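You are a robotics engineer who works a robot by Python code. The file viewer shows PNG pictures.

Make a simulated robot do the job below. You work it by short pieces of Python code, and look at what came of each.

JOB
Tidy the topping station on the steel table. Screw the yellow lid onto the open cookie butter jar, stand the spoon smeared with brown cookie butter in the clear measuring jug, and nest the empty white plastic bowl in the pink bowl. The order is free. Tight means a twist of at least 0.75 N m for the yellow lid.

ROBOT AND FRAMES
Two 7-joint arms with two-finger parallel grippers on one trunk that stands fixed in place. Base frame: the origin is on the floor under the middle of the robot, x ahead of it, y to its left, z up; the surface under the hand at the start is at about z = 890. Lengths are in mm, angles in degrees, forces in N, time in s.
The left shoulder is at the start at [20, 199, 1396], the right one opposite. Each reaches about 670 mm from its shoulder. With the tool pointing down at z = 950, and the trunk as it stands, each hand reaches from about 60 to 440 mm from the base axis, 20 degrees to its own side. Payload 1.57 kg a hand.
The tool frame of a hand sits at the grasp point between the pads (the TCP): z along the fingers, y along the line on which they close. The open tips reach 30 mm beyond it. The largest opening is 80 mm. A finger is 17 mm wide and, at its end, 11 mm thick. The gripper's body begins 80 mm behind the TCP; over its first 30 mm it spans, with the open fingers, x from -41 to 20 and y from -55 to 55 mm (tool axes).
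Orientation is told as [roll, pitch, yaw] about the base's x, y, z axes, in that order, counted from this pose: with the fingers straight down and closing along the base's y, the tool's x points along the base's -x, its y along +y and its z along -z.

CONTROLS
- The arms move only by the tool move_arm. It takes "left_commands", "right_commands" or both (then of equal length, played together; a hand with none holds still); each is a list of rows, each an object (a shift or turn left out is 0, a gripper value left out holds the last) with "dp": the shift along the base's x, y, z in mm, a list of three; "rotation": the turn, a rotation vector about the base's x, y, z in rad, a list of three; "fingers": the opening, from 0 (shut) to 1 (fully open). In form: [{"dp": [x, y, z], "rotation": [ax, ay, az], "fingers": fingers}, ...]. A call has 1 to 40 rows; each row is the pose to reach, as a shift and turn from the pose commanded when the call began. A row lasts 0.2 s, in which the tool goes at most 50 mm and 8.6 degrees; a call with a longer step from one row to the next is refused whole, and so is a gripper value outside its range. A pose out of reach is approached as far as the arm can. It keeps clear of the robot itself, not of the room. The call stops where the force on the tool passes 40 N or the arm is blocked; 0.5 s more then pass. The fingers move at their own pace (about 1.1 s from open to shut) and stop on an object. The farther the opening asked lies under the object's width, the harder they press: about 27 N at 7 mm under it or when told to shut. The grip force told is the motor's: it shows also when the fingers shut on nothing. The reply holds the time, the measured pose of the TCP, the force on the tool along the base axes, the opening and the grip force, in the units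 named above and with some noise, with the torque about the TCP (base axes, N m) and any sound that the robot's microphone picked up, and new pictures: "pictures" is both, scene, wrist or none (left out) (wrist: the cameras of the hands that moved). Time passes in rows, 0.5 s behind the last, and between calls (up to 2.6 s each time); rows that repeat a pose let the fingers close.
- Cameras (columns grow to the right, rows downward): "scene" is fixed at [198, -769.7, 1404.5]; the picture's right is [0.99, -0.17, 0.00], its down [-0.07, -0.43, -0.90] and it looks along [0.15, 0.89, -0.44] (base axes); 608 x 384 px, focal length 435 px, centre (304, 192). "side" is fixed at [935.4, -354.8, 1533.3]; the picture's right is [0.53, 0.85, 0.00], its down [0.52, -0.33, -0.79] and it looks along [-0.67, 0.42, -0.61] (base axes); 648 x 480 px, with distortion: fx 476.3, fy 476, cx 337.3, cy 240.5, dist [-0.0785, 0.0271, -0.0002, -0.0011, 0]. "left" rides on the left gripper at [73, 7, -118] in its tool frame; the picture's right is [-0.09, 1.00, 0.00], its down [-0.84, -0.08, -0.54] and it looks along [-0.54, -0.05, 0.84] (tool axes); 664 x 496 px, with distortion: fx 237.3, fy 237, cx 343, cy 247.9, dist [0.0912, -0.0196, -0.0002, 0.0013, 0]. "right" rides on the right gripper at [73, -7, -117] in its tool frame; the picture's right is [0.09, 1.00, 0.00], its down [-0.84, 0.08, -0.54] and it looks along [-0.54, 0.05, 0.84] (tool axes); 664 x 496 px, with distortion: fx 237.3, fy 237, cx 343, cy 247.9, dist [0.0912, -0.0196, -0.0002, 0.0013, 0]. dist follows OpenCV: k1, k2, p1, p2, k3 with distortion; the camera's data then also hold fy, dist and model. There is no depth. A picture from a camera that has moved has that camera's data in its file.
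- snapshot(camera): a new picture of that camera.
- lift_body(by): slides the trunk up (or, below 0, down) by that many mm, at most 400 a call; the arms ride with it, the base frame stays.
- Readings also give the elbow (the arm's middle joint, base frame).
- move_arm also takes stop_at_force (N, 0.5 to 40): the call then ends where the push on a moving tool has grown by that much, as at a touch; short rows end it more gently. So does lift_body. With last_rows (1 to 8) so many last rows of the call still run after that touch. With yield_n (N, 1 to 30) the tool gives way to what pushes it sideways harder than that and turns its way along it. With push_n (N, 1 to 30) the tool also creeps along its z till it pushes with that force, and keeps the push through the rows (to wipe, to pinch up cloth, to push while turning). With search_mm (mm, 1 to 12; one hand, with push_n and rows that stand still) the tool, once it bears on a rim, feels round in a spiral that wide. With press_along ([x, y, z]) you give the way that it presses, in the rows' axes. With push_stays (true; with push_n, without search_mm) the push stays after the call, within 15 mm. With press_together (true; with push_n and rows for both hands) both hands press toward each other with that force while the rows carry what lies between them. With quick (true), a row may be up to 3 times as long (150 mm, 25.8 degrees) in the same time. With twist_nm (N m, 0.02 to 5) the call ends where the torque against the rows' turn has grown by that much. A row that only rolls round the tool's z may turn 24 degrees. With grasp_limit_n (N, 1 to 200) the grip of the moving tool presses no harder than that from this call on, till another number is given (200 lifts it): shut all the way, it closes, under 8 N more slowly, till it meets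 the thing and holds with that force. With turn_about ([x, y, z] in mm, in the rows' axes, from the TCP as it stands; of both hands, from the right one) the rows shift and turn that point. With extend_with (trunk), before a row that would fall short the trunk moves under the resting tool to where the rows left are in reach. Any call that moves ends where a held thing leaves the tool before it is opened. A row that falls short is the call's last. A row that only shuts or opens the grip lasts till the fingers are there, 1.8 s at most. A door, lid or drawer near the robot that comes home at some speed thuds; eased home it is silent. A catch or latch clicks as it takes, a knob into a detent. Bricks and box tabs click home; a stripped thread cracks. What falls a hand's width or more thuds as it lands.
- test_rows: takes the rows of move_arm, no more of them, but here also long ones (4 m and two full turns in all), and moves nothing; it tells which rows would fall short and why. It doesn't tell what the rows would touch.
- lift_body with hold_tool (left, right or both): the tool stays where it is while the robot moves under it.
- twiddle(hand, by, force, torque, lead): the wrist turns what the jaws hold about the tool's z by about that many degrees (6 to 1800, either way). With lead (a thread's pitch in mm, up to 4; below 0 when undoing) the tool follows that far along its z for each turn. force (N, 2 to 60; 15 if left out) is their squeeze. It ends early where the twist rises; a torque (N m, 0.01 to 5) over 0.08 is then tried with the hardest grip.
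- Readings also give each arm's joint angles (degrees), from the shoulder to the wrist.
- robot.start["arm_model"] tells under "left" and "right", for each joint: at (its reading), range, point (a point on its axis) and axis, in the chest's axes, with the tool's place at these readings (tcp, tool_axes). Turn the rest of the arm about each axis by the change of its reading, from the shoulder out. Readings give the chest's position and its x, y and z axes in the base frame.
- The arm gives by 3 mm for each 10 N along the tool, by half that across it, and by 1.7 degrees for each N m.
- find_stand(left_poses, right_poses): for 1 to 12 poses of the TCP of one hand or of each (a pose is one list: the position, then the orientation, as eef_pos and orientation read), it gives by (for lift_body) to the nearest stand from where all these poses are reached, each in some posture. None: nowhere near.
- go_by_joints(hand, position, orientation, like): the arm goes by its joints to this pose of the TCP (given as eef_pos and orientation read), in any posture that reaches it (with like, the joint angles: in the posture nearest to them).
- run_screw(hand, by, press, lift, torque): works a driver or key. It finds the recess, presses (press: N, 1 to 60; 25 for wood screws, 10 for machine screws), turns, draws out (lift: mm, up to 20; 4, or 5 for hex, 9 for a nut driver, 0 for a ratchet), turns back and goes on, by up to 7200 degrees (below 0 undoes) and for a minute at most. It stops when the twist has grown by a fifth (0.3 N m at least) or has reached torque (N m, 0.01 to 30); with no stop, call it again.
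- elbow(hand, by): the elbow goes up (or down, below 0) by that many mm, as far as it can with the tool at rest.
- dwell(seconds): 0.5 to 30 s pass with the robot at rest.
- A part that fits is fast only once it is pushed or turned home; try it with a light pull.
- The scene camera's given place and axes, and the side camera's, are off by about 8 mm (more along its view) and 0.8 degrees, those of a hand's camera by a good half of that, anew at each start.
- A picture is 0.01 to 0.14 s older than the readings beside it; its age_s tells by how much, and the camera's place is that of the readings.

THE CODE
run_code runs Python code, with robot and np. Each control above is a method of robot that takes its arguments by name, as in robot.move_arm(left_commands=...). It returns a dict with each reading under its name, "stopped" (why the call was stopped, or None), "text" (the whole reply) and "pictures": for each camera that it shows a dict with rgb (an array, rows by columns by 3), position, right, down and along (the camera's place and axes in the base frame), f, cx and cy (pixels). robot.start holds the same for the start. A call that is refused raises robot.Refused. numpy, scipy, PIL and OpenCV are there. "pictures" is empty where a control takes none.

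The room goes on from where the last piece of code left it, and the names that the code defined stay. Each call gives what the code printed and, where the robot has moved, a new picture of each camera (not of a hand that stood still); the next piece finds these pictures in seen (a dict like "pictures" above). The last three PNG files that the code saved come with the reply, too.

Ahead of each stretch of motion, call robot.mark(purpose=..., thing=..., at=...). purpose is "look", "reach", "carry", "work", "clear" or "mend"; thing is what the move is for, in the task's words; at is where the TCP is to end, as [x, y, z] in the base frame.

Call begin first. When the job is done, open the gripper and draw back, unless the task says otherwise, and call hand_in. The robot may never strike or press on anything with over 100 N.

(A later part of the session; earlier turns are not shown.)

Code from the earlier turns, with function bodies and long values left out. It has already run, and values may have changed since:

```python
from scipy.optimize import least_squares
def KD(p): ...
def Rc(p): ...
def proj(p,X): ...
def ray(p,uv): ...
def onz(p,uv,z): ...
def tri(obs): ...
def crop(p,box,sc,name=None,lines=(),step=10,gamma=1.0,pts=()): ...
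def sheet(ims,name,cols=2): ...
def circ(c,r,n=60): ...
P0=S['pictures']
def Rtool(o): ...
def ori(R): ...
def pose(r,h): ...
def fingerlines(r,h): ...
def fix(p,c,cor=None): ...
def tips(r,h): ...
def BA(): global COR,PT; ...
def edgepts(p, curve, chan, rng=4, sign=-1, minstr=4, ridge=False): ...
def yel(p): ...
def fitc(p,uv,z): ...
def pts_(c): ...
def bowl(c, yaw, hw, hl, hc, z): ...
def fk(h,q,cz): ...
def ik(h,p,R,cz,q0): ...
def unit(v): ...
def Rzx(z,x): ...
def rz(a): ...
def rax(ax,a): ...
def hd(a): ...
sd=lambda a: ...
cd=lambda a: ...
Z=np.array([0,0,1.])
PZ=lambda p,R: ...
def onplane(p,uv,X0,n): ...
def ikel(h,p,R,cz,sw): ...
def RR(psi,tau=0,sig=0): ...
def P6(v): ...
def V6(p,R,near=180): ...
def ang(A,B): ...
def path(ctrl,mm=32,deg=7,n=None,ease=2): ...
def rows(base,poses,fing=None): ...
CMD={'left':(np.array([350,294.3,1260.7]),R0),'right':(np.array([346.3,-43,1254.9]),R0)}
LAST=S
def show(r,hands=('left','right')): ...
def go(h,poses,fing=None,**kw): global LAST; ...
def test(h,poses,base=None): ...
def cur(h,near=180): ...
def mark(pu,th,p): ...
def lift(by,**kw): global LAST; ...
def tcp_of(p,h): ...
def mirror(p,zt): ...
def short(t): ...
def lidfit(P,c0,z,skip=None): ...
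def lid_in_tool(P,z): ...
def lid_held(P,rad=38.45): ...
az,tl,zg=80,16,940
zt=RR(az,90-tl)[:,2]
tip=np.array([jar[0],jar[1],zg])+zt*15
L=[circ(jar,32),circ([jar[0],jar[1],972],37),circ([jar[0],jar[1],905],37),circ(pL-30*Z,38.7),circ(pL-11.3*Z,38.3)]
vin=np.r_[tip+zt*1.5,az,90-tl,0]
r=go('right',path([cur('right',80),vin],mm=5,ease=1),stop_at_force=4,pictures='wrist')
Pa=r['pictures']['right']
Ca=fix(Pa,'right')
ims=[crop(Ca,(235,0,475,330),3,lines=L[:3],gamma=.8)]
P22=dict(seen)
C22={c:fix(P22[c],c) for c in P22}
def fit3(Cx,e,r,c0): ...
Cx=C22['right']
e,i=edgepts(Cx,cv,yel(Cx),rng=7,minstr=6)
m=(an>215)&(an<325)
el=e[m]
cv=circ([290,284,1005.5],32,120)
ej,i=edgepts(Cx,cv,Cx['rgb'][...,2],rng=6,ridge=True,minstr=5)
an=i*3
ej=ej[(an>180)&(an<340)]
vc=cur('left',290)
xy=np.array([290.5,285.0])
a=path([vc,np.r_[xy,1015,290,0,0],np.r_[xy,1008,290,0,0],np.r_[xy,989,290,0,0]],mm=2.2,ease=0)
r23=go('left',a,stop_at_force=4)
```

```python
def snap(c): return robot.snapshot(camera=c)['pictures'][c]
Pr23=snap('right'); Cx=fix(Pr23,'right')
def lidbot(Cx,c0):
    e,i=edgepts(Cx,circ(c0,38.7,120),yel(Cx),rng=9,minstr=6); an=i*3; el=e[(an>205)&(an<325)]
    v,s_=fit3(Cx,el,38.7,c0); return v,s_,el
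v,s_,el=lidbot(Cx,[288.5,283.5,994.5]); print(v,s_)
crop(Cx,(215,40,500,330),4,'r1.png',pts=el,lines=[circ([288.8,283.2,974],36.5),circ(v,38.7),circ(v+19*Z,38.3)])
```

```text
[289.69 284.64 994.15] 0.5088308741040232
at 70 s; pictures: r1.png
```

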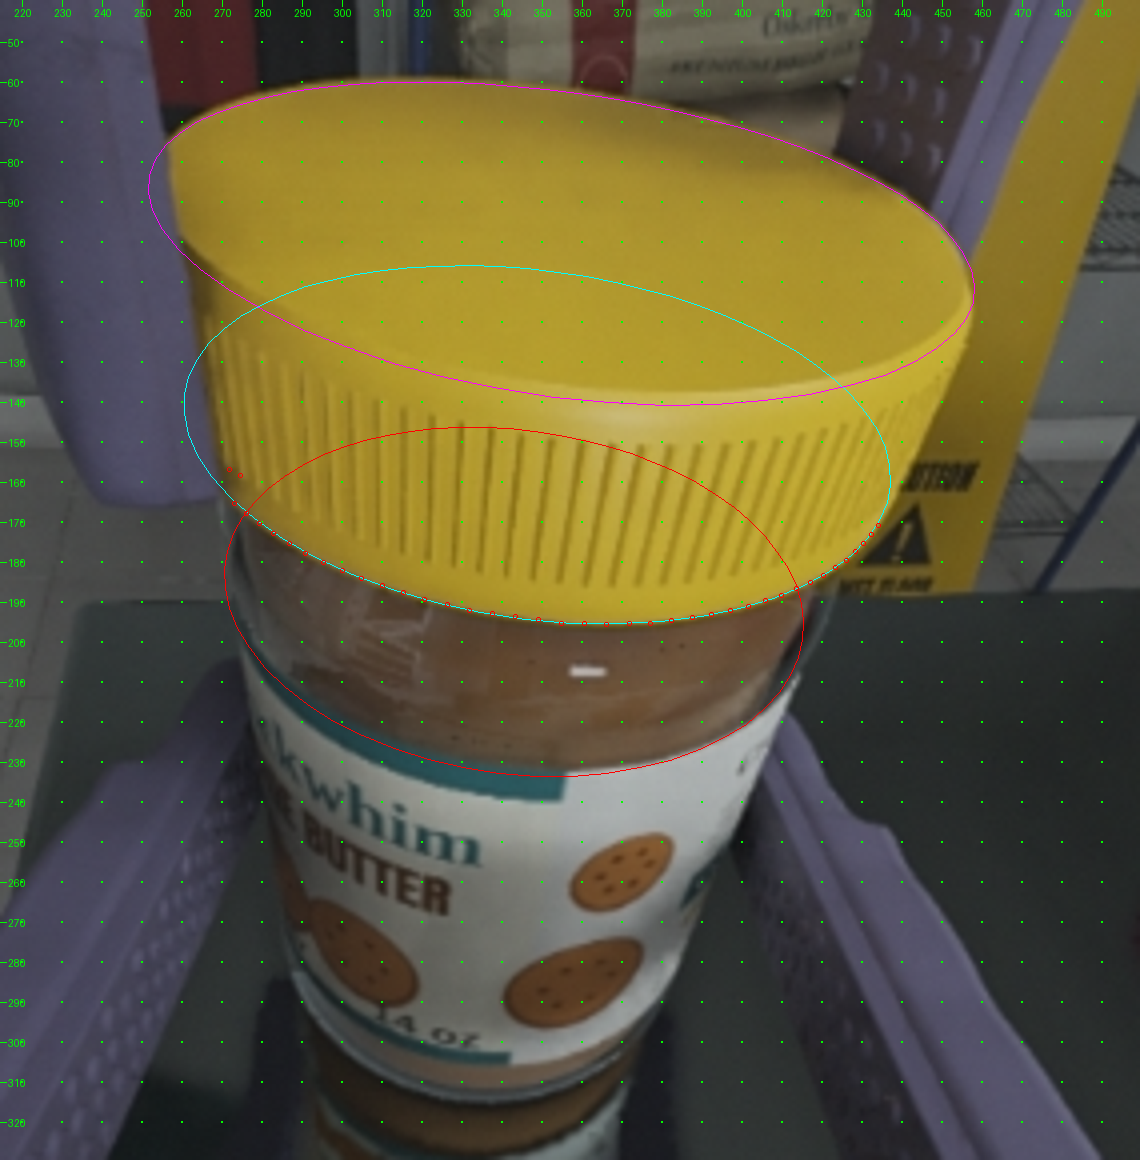

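```python
def turn(angs,dp=(0,0,0),**kw):
    global LAST
    rw=[{'dp':[float(x) for x in dp],'rotation':[0,0,float(-np.radians(a_))]} for a_ in angs]
    r=robot.move_arm(left_commands=rw,**kw); LAST=r; CMD['left']=pose(r,'left'); show(r); return r
mark('work','yellow lid',[290.5,286,1021])
angs=np.cumsum([6,10]+[15]*12+[10])
r24=turn(angs,dp=(-.5,-.8,0),push_n=5,twist_nm=0.4)
Cx=fix(snap('right'),'right'); v,s_,el=lidbot(Cx,[289,284,992.5]); print(v,s_)
crop(Cx,(215,40,500,330),3,'r2.png',pts=el,lines=[circ(v,38.7),circ(v+19*Z,38.3)])
```

```text
t 73.1 stopped None chest [0.7, -0.1, 1246.1]
left [290.8, 286.4, 1023.1] [0.1, 0.1, -95.8] F [0.1, 0.9, 5.6] T [-0.08, 0.05, 0.08] open 78.0 26.7 q [69.7, 72.4, -69.6, 117.4, 85.0, -93.7, -51.9] el [114.2, 422.4, 1222.5]
right [288.7, 271.0, 942.8] [0.2, 73.6, -99.7] F [-1.8, -0.2, -0.2] T [0.14, 0.06, -0.04] open 72.8 27.7 q [35.5, -13.5, -75.5, 54.9, -84.0, 13.9, -67.5] el [156.0, -118.5, 1062.8]
{"left joints allow a turn about the tool's z of": [120.0, -220.0]}
[289.29 281.71 992.46] 0.07343662303892078
at 73 s; pictures: scene, left, side, r2.png
```

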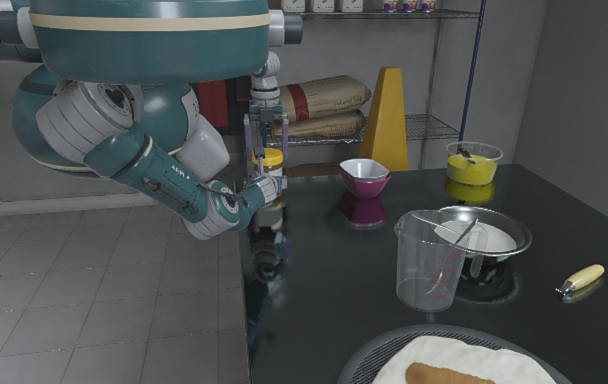

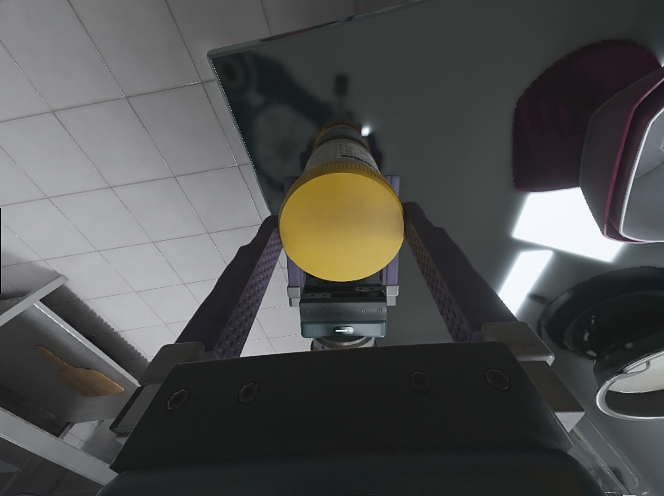

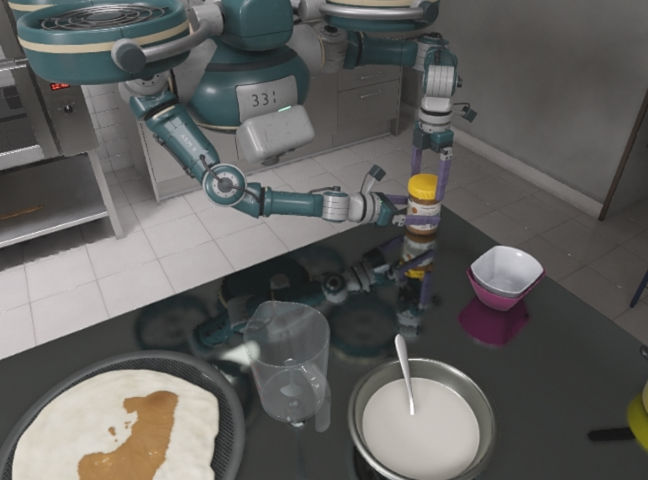

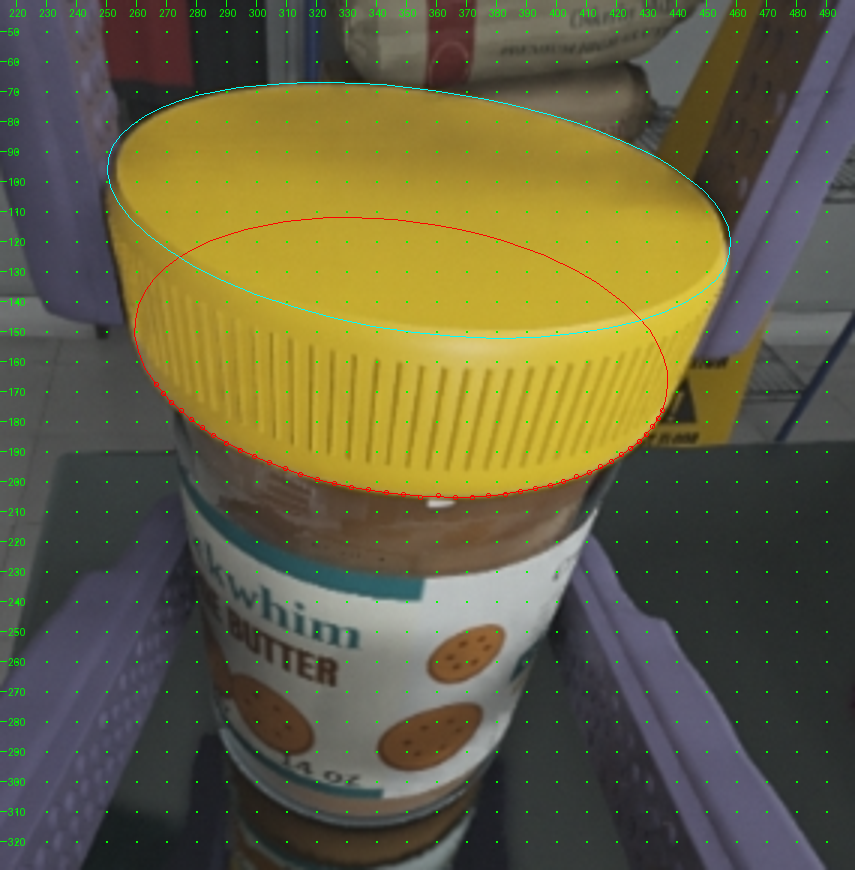

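```python
r25=turn(np.arange(1,20)*6.0,push_n=5,twist_nm=0.8)
Cx=fix(snap('right'),'right')
crop(Cx,(215,40,500,330),3,'r3.png')
```

```text
t 76.7 stopped stopped in row 14 (left hand): the torque grew by the amount asked; the commanded pose is now the measured one chest [0.5, -0.6, 1245.8]
left [290.0, 285.1, 1022.1] [0.2, 0.0, -169.0] F [-1.1, -2.0, 0.7] T [-0.07, 0.15, -0.68] open 78.0 26.6 q [68.3, 72.4, -67.9, 117.3, 85.0, -93.8, -125.5] el [113.1, 419.3, 1218.8]
right [288.3, 269.8, 941.6] [0.4, 73.4, -99.8] F [1.5, 1.5, 0.0] T [-0.11, -0.01, 0.63] open 71.2 22.3 q [35.7, -13.5, -76.1, 55.1, -84.7, 13.3, -66.3] el [156.0, -118.5, 1062.8]
{"left joints allow a turn about the tool's z of": [40.0, -290.0], 'stopped in row 14 (left hand)': 'the torque grew by the amount asked; the commanded pose is now the measured one'}
at 77 s; pictures: scene, left, side, r3.png
```

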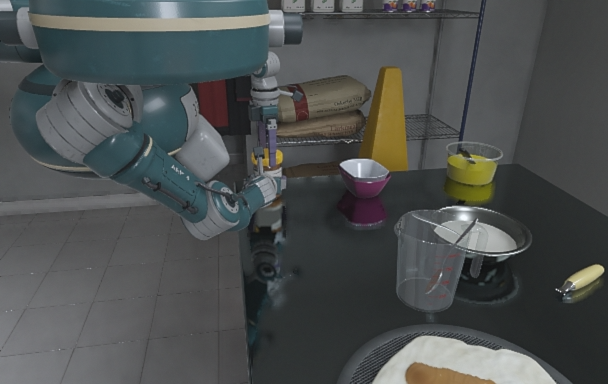

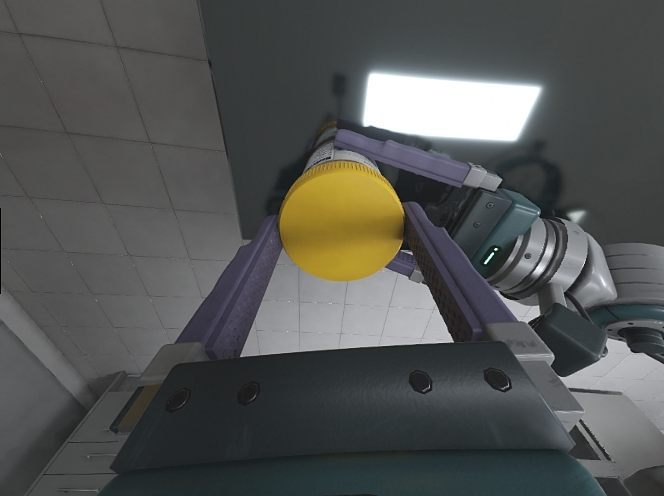

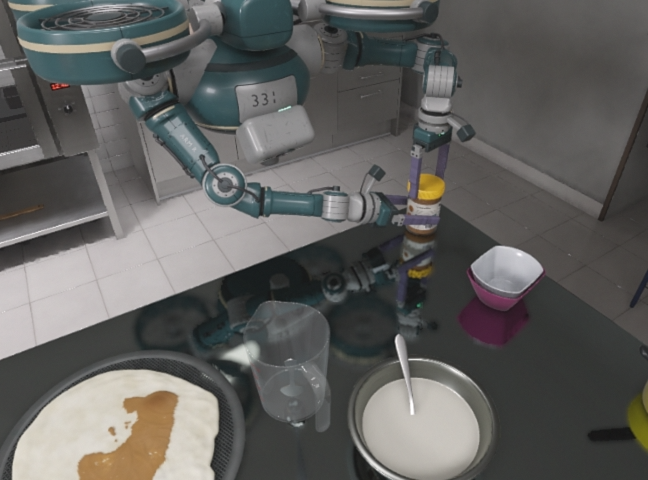

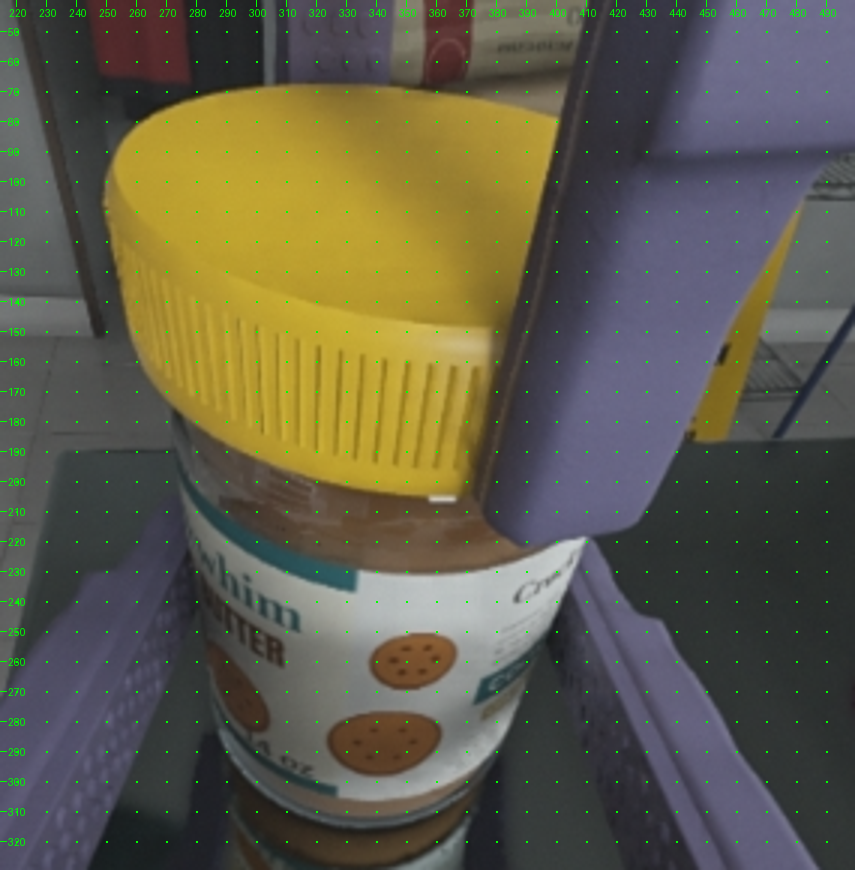

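```python
Pr25=snap('right')
r26=turn([1,2,3,4,5,6,6,6])
Pr26=snap('right')
sheet([crop(Pr25,(240,120,440,320),4),crop(Pr26,(240,120,440,320),4)],'r4.png')
```

```text
t 78.5 stopped None chest [0.6, -0.4, 1246.1]
left [291.8, 287.1, 1022.7] [0.1, 0.4, -171.4] F [4.8, 1.9, -1.2] T [0.18, 0.04, 0.76] open 78.0 26.8 q [68.2, 72.3, -67.8, 117.0, 84.5, -93.8, -128.2] el [115.0, 416.5, 1220.9]
right [288.7, 272.7, 941.1] [1.0, 74.1, -101.4] F [-4.3, -2.9, 3.3] T [-0.05, -0.14, -0.66] open 71.2 22.2 q [35.3, -14.0, -77.4, 54.8, -86.5, 9.8, -63.8] el [153.7, -116.1, 1061.5]
{'left_mean force': [4.26, 1.03, -0.6], 'right_mean force': [-4.41, -2.31, 3.18], "left joints allow a turn about the tool's z of": [40.0, -300.0]}
at 79 s; pictures: scene, side, r4.png
```

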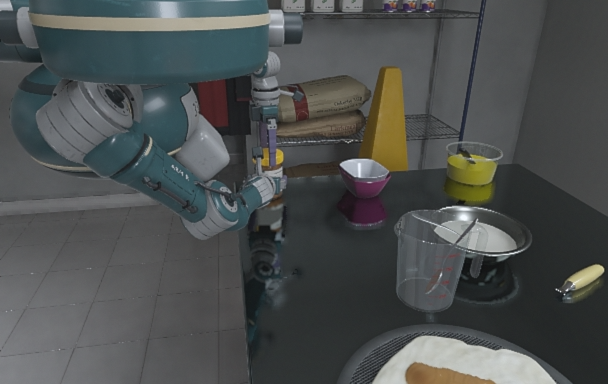

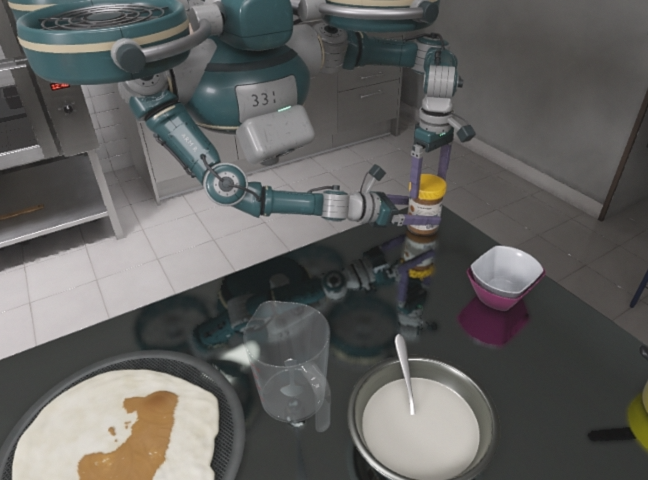

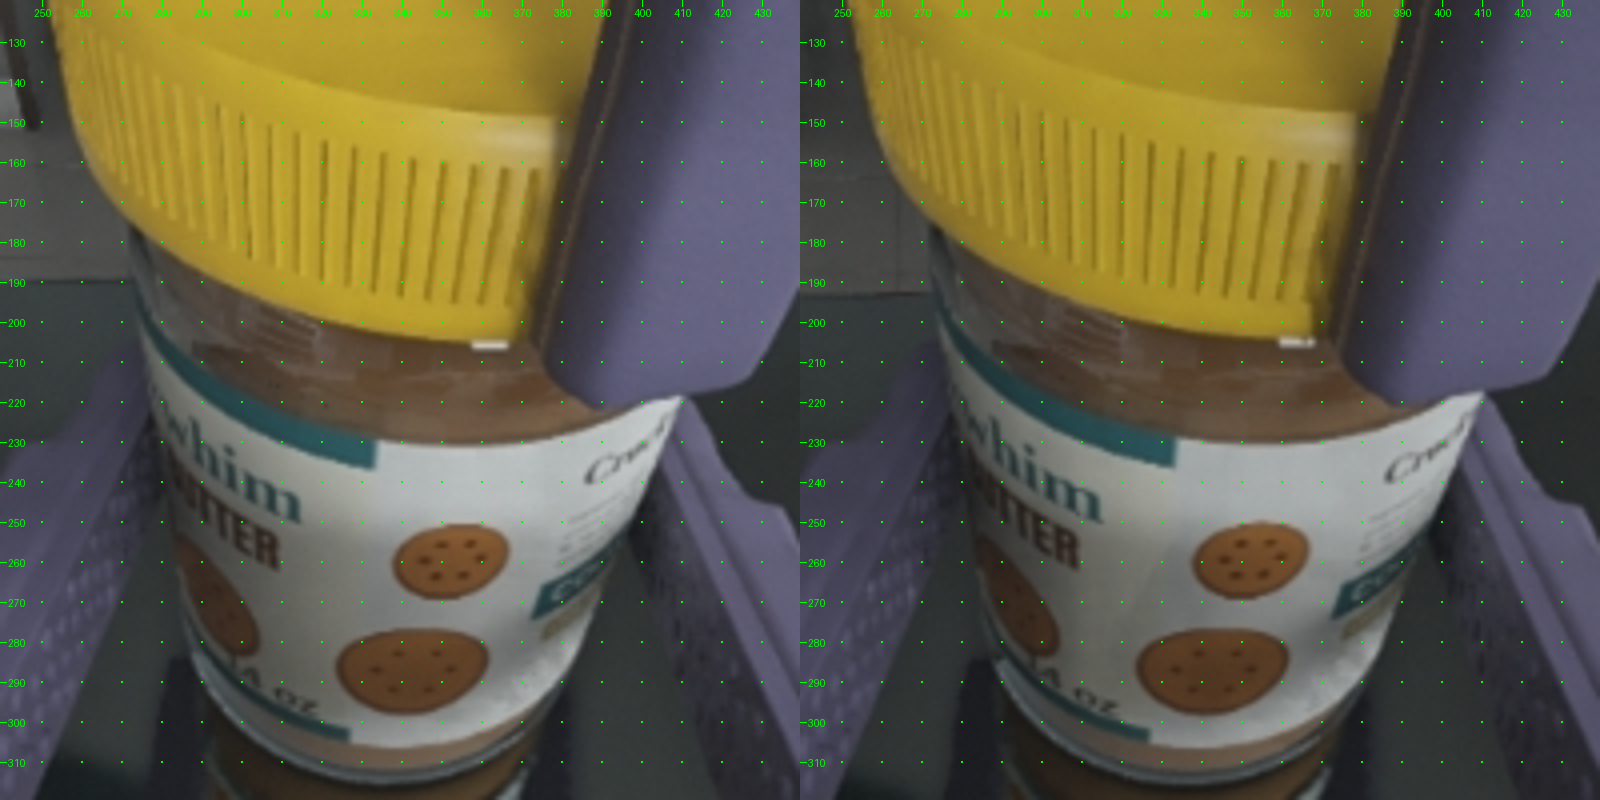

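```python
r27=turn([.8,1.6,1.6])
Pr27=snap('right')
sheet([crop(Pr26,(240,120,440,320),4),crop(Pr27,(240,120,440,320),4)],'r5.png')
```

```text
t 79.2 stopped None chest [0.6, -0.4, 1246.0]
left [291.9, 287.1, 1022.8] [0.2, 0.5, -172.4] F [3.6, 0.8, -0.6] T [0.1, 0.06, 0.96] open 78.0 26.7 q [68.2, 72.3, -67.8, 117.0, 84.5, -93.7, -129.2] el [110.4, 418.7, 1218.8]
right [288.9, 273.1, 941.0] [0.6, 74.2, -102.0] F [-4.7, -1.9, 2.4] T [0.01, -0.12, -0.82] open 71.5 23.0 q [35.2, -14.1, -77.4, 54.7, -86.5, 9.5, -63.7] el [155.6, -118.5, 1062.9]
{"left joints allow a turn about the tool's z of": [40.0, -300.0]}
at 79 s; pictures: scene, side, r5.png
```

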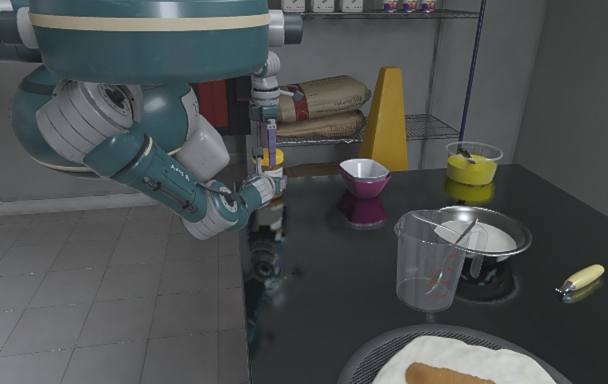

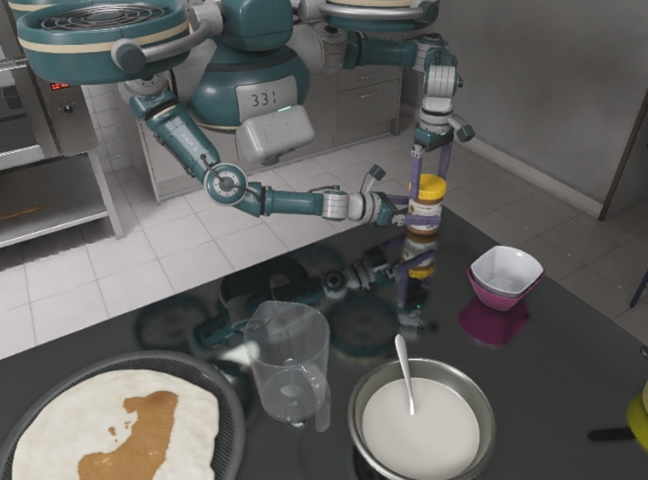

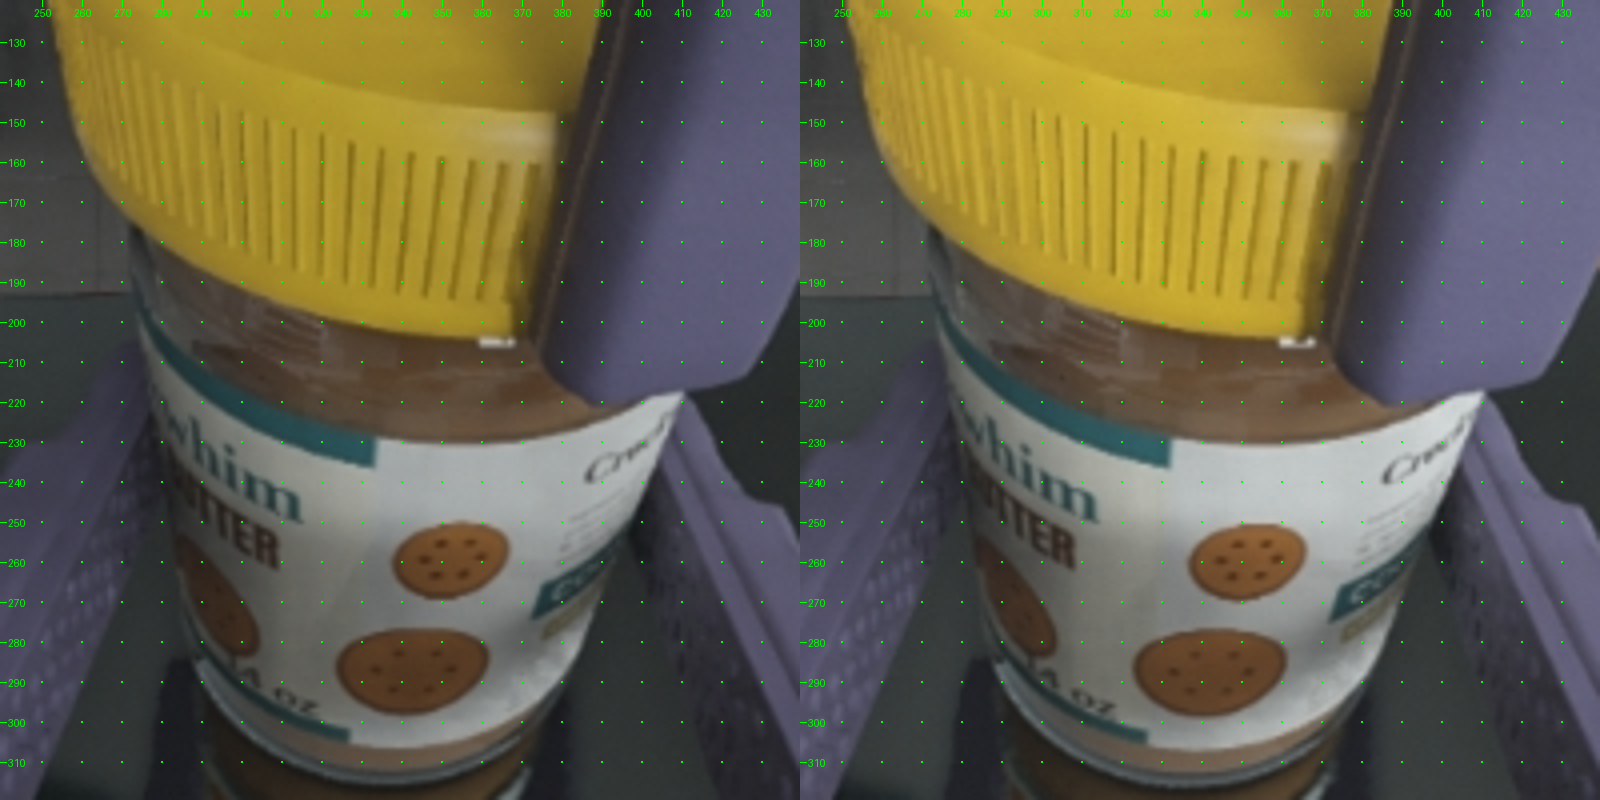

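```python
mark('clear','yellow lid',[375,285,1085])
r=go('left',[CMD['left']],1.0); show(r,('right',))
CMD['left']=pose(r,'left'); vc=cur('left',10)
a=path([vc,vc+[0,0,26,0,0,0]],mm=9,ease=1)+path([vc+[0,0,26,0,0,0],vc+[3,0,52,0,0,0],vc+[85,0,62,0,0,0]],mm=22,ease=1)
t=test('left',a)
if 'every row' in t['text'] and np.linalg.norm(r['left_wrist_force'])<5:
    r28=go('left',a); show(r28,('right',))
```

```text
t 79.9 stopped None chest [0.5, -0.6, 1245.9]
left [291.1, 286.3, 1023.1] [0.2, 0.5, -174.3] F [0.4, 0.3, 0.1] T [0.01, 0.03, 0.01] open 79.9 0.0 q [68.2, 72.4, -67.8, 117.4, 84.6, -93.7, -130.9] el [110.4, 418.7, 1218.8]
{'left_mean force': [2.4, 0.28, -0.18], 'right_mean force': [-2.62, -0.74, 2.29], "left joints allow a turn about the tool's z of": [40.0, -300.0]}
  err [-0.8 -0.8  0.3] 1.9
t 79.9 stopped None chest [0.5, -0.6, 1245.9]
right [286.7, 271.1, 942.1] [-0.2, 73.9, -101.5] F [-0.2, 0.8, 0.5] T [0.01, 0.02, -0.02] open 71.6 23.5 q [35.3, -13.8, -76.4, 54.8, -85.1, 11.8, -65.7] el [159.0, -120.9, 1061.3]
{'left_mean force': [2.4, 0.28, -0.18], 'right_mean force': [-2.62, -0.74, 2.29], "left joints allow a turn about the tool's z of": [40.0, -300.0]}
10 every row is in reach
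t 82.2 stopped None chest [0.5, -0.5, 1246.0]
left [375.3, 284.3, 1084.7] [0.3, 0.2, -175.0] F [-0.2, -0.7, 0.8] T [0.03, -0.02, 0.0] open 79.9 0.0 q [80.9, 53.0, -64.6, 87.5, 83.5, -107.4, -142.8] el [183.7, 373.0, 1230.9]
{"left joints allow a turn about the tool's z of": [30.0, -310.0]}
  err [-0.8 -2.  -0.4] 0.77
t 82.2 stopped None chest [0.5, -0.5, 1246.0]
right [286.9, 271.2, 942.1] [0.0, 73.8, -101.4] F [-0.3, -0.2, 0.2] T [0.02, 0.03, 0.0] open 71.6 23.9 q [35.3, -13.8, -76.4, 54.8, -85.1, 11.8, -65.7] el [159.0, -120.9, 1061.3]
{"left joints allow a turn about the tool's z of": [30.0, -310.0]}
at 82 s; pictures: scene, left, side
```

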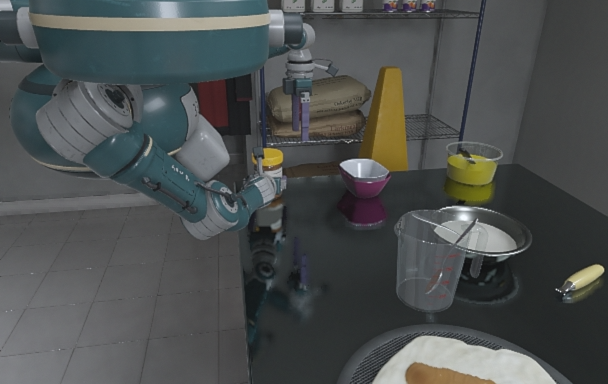

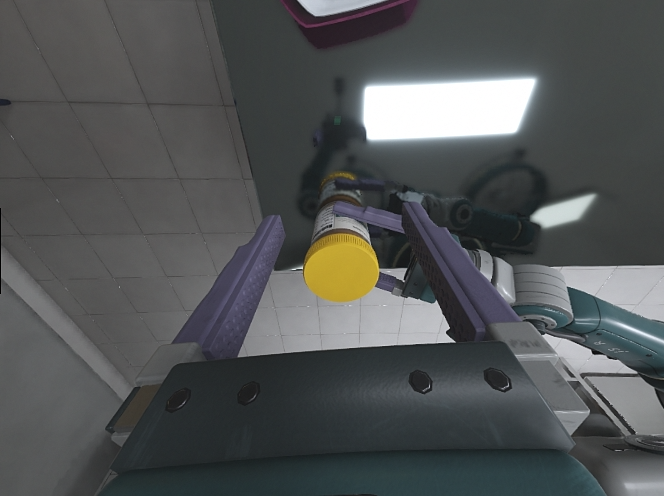

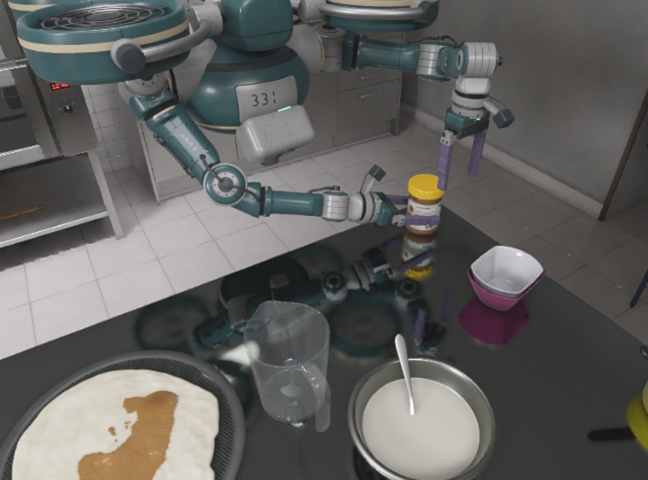

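```python
CMD['right']=pose(r28,'right'); p,R=CMD['right']; zt=R[:,2]
a=[(p-zt*d_+np.array([x_,0,0]),R) for d_,x_ in ((5,0),(15,0),(32,0),(55,0),(82,2),(110,8),(132,15),(145,20))]
t=test('right',a)
if 'every row' in t['text']:
    mark('clear','cookie butter jar',a[-1][0])
    go('right',[CMD['right']],1.0)
    r29=go('right',a)
```

```text
8 every row is in reach
t 82.8 stopped None chest [0.6, -0.4, 1246.1]
right [286.7, 271.5, 942.6] [-0.2, 73.9, -101.4] F [-0.3, 0.4, 0.1] T [0.01, -0.02, 0.01] open 79.8 0.1 q [35.3, -13.8, -76.5, 54.9, -85.2, 11.8, -65.5] el [157.6, -117.3, 1067.6]
{'left_mean force': [-0.08, -0.21, 0.05], 'right_mean force': [-0.14, -0.23, -1.66], "right joints allow a turn about the tool's z of": [360.0, -100.0]}
  err [-0.2  0.3  0.5] 0.22
t 84.9 stopped None chest [0.6, -0.3, 1246.5]
right [280.4, 136.5, 980.9] [-0.3, 73.8, -101.5] F [-0.5, 0.0, -0.4] T [-0.01, -0.02, -0.01] open 79.8 0.0 q [29.8, 20.7, -68.8, 101.3, -115.9, 22.2, -30.2] el [140.4, -261.9, 1046.4]
{"right joints allow a turn about the tool's z of": [220.0, -200.0]}
  err [ 1.02  1.8  -1.65] 0.21
at 85 s; pictures: scene, right, side
```

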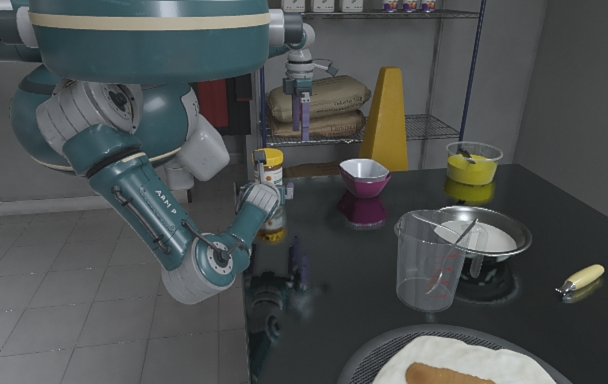

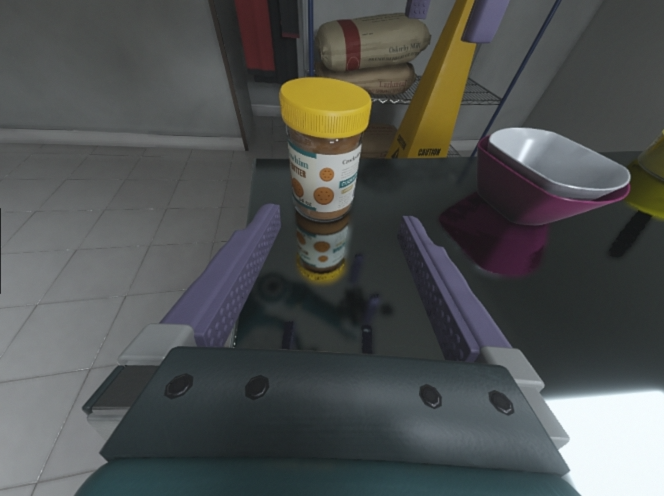

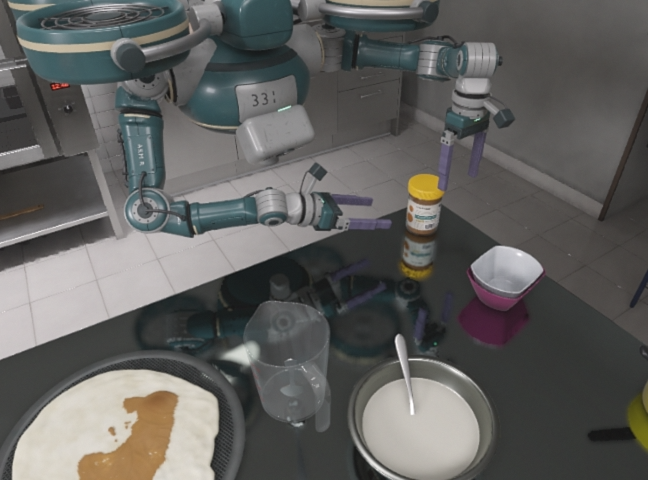

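```python
PE=dict(seen)
sheet([crop(P0['scene'],(325,130,608,384),3,step=50,gamma=.8),crop(PE['scene'],(325,130,608,384),3,step=50,gamma=.8),crop(fix(PE['right'],'right'),(255,65,395,235),4,step=50,lines=[circ([289.5,284,991.3],38.7),circ([289.5,284,1010],38.3)]),crop(PE['side'],(230,160,560,445),2,step=50)],'end.png')
```

```text
at 85 s; pictures: end.png
```

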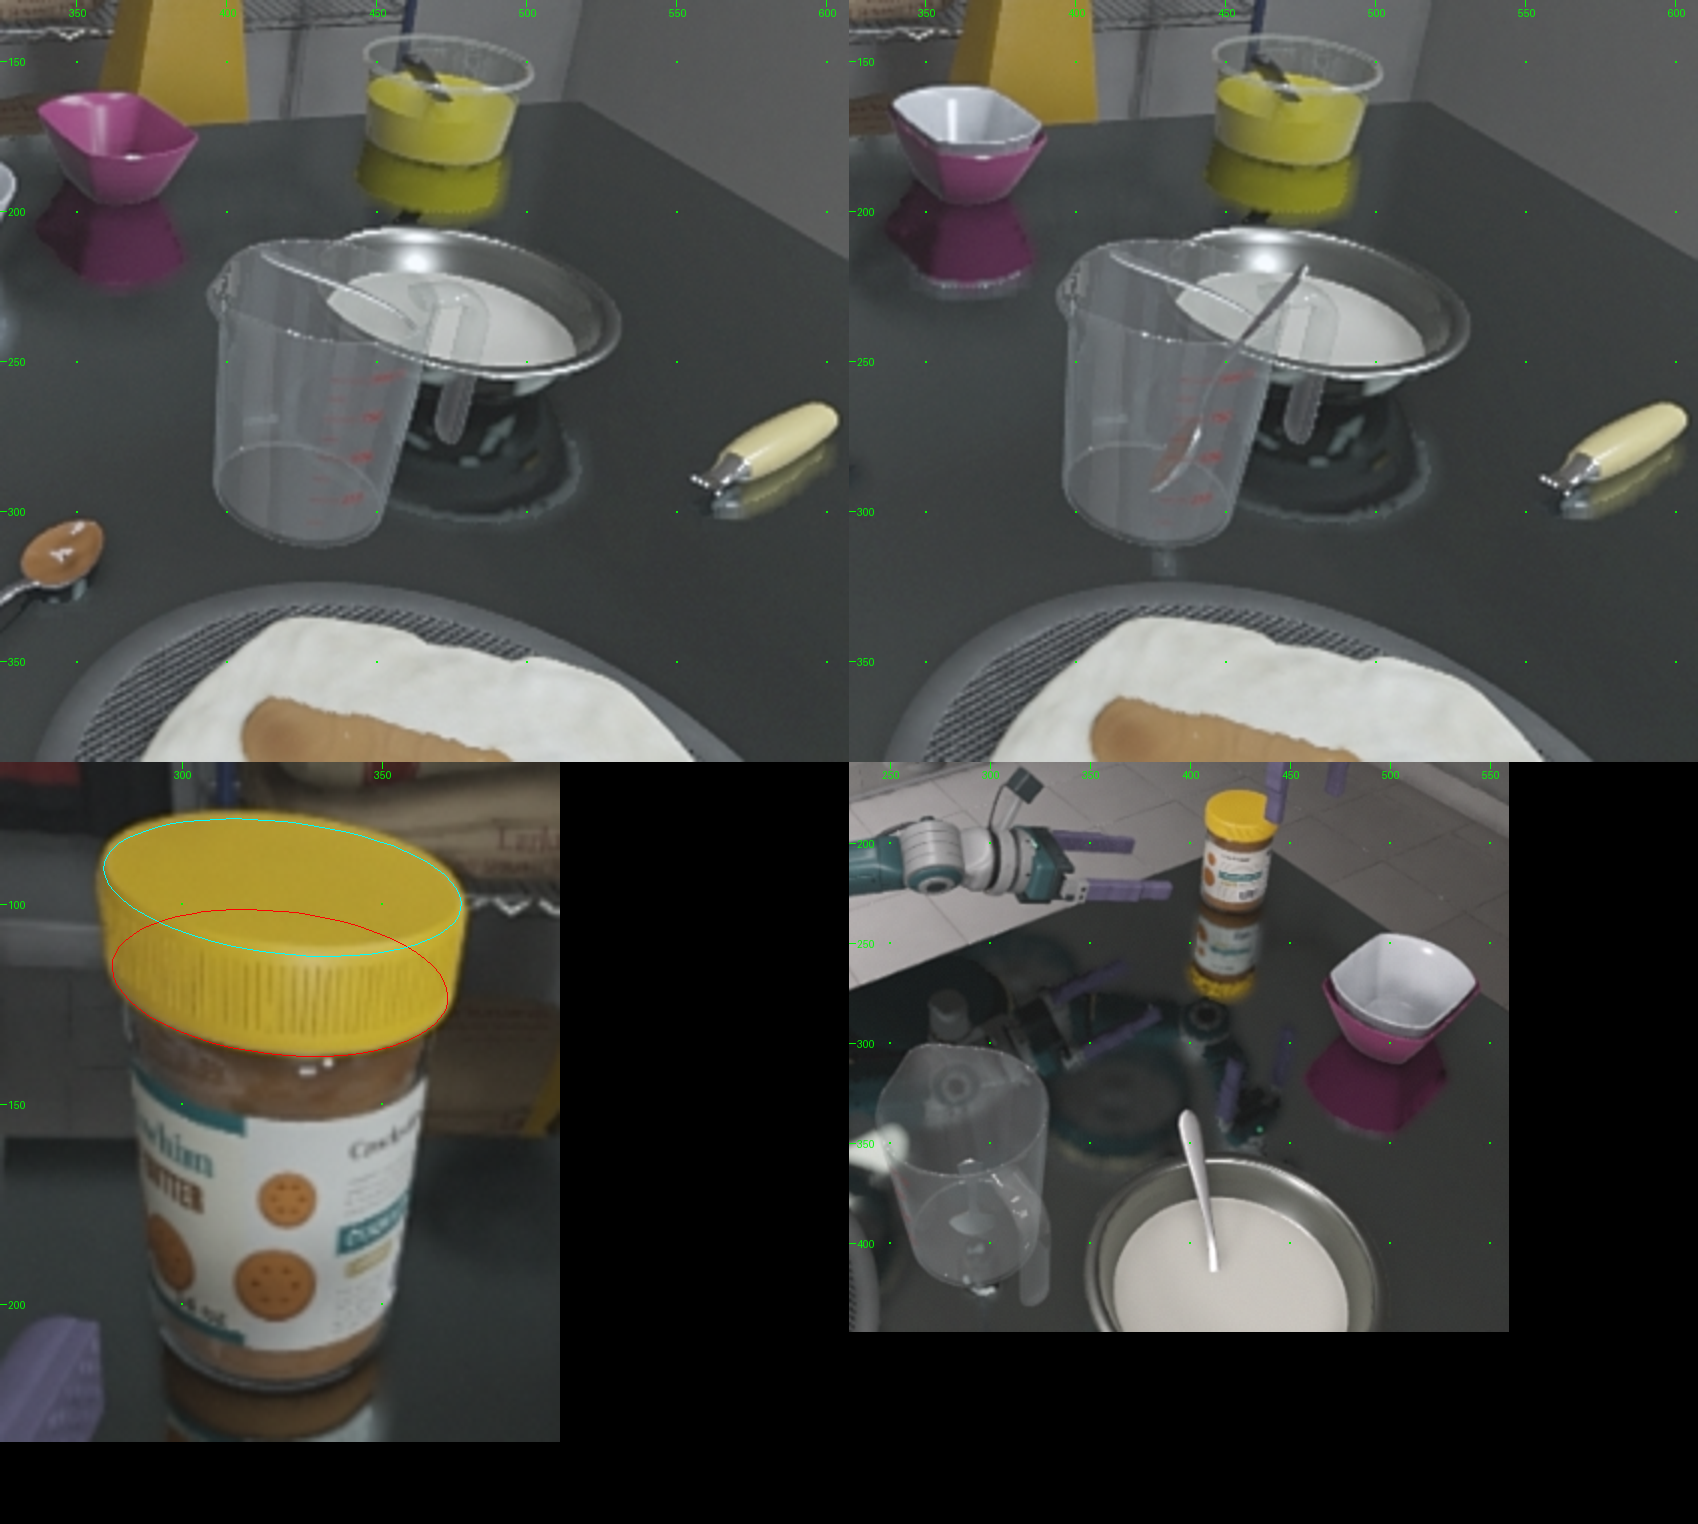

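View /workdir/runs/start0/end.png

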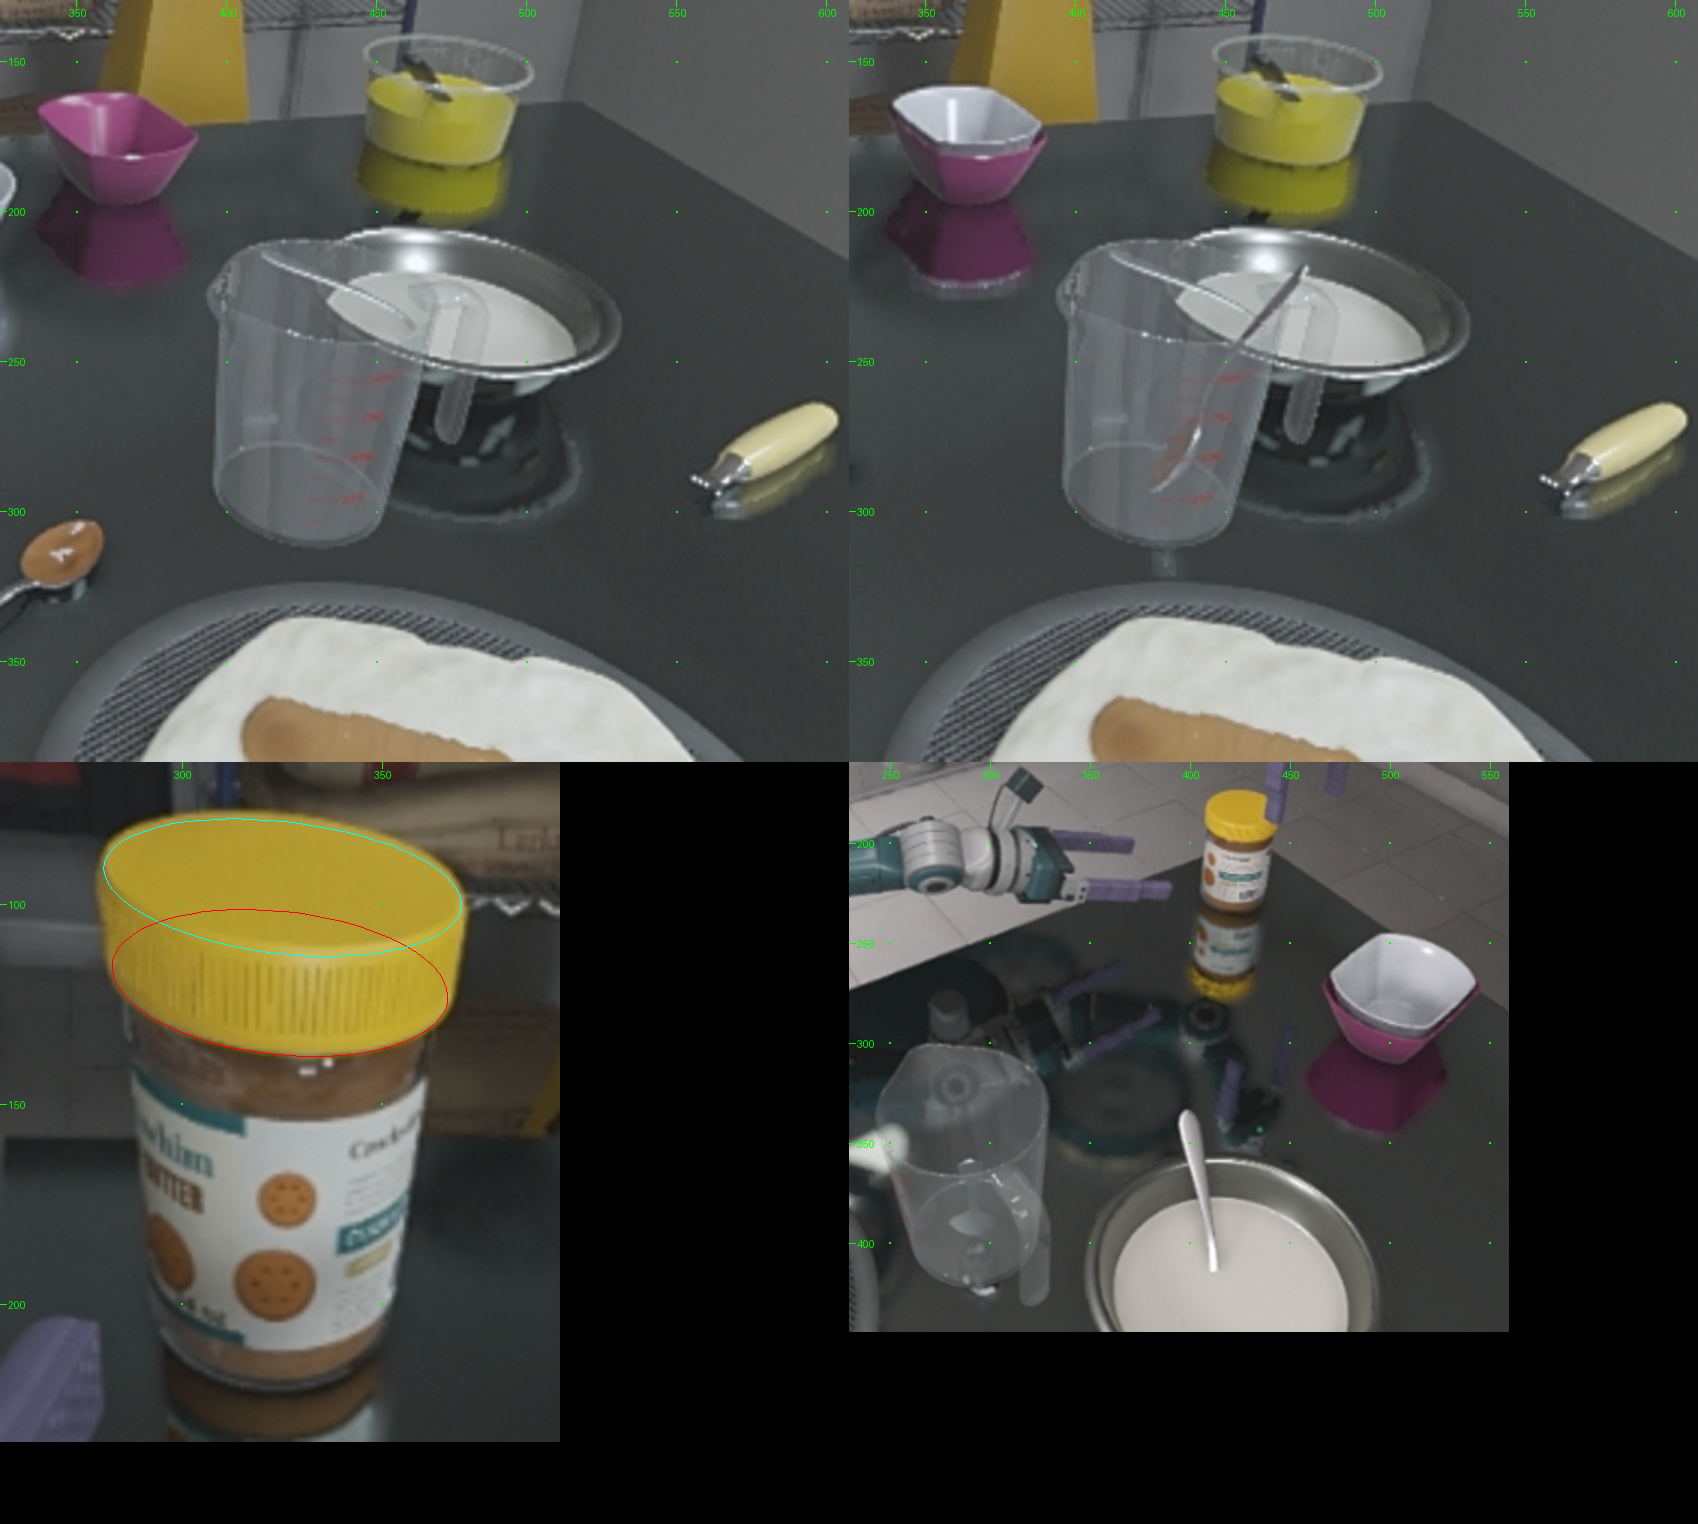

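Request:
hand_in()

```text
Handed in.
```

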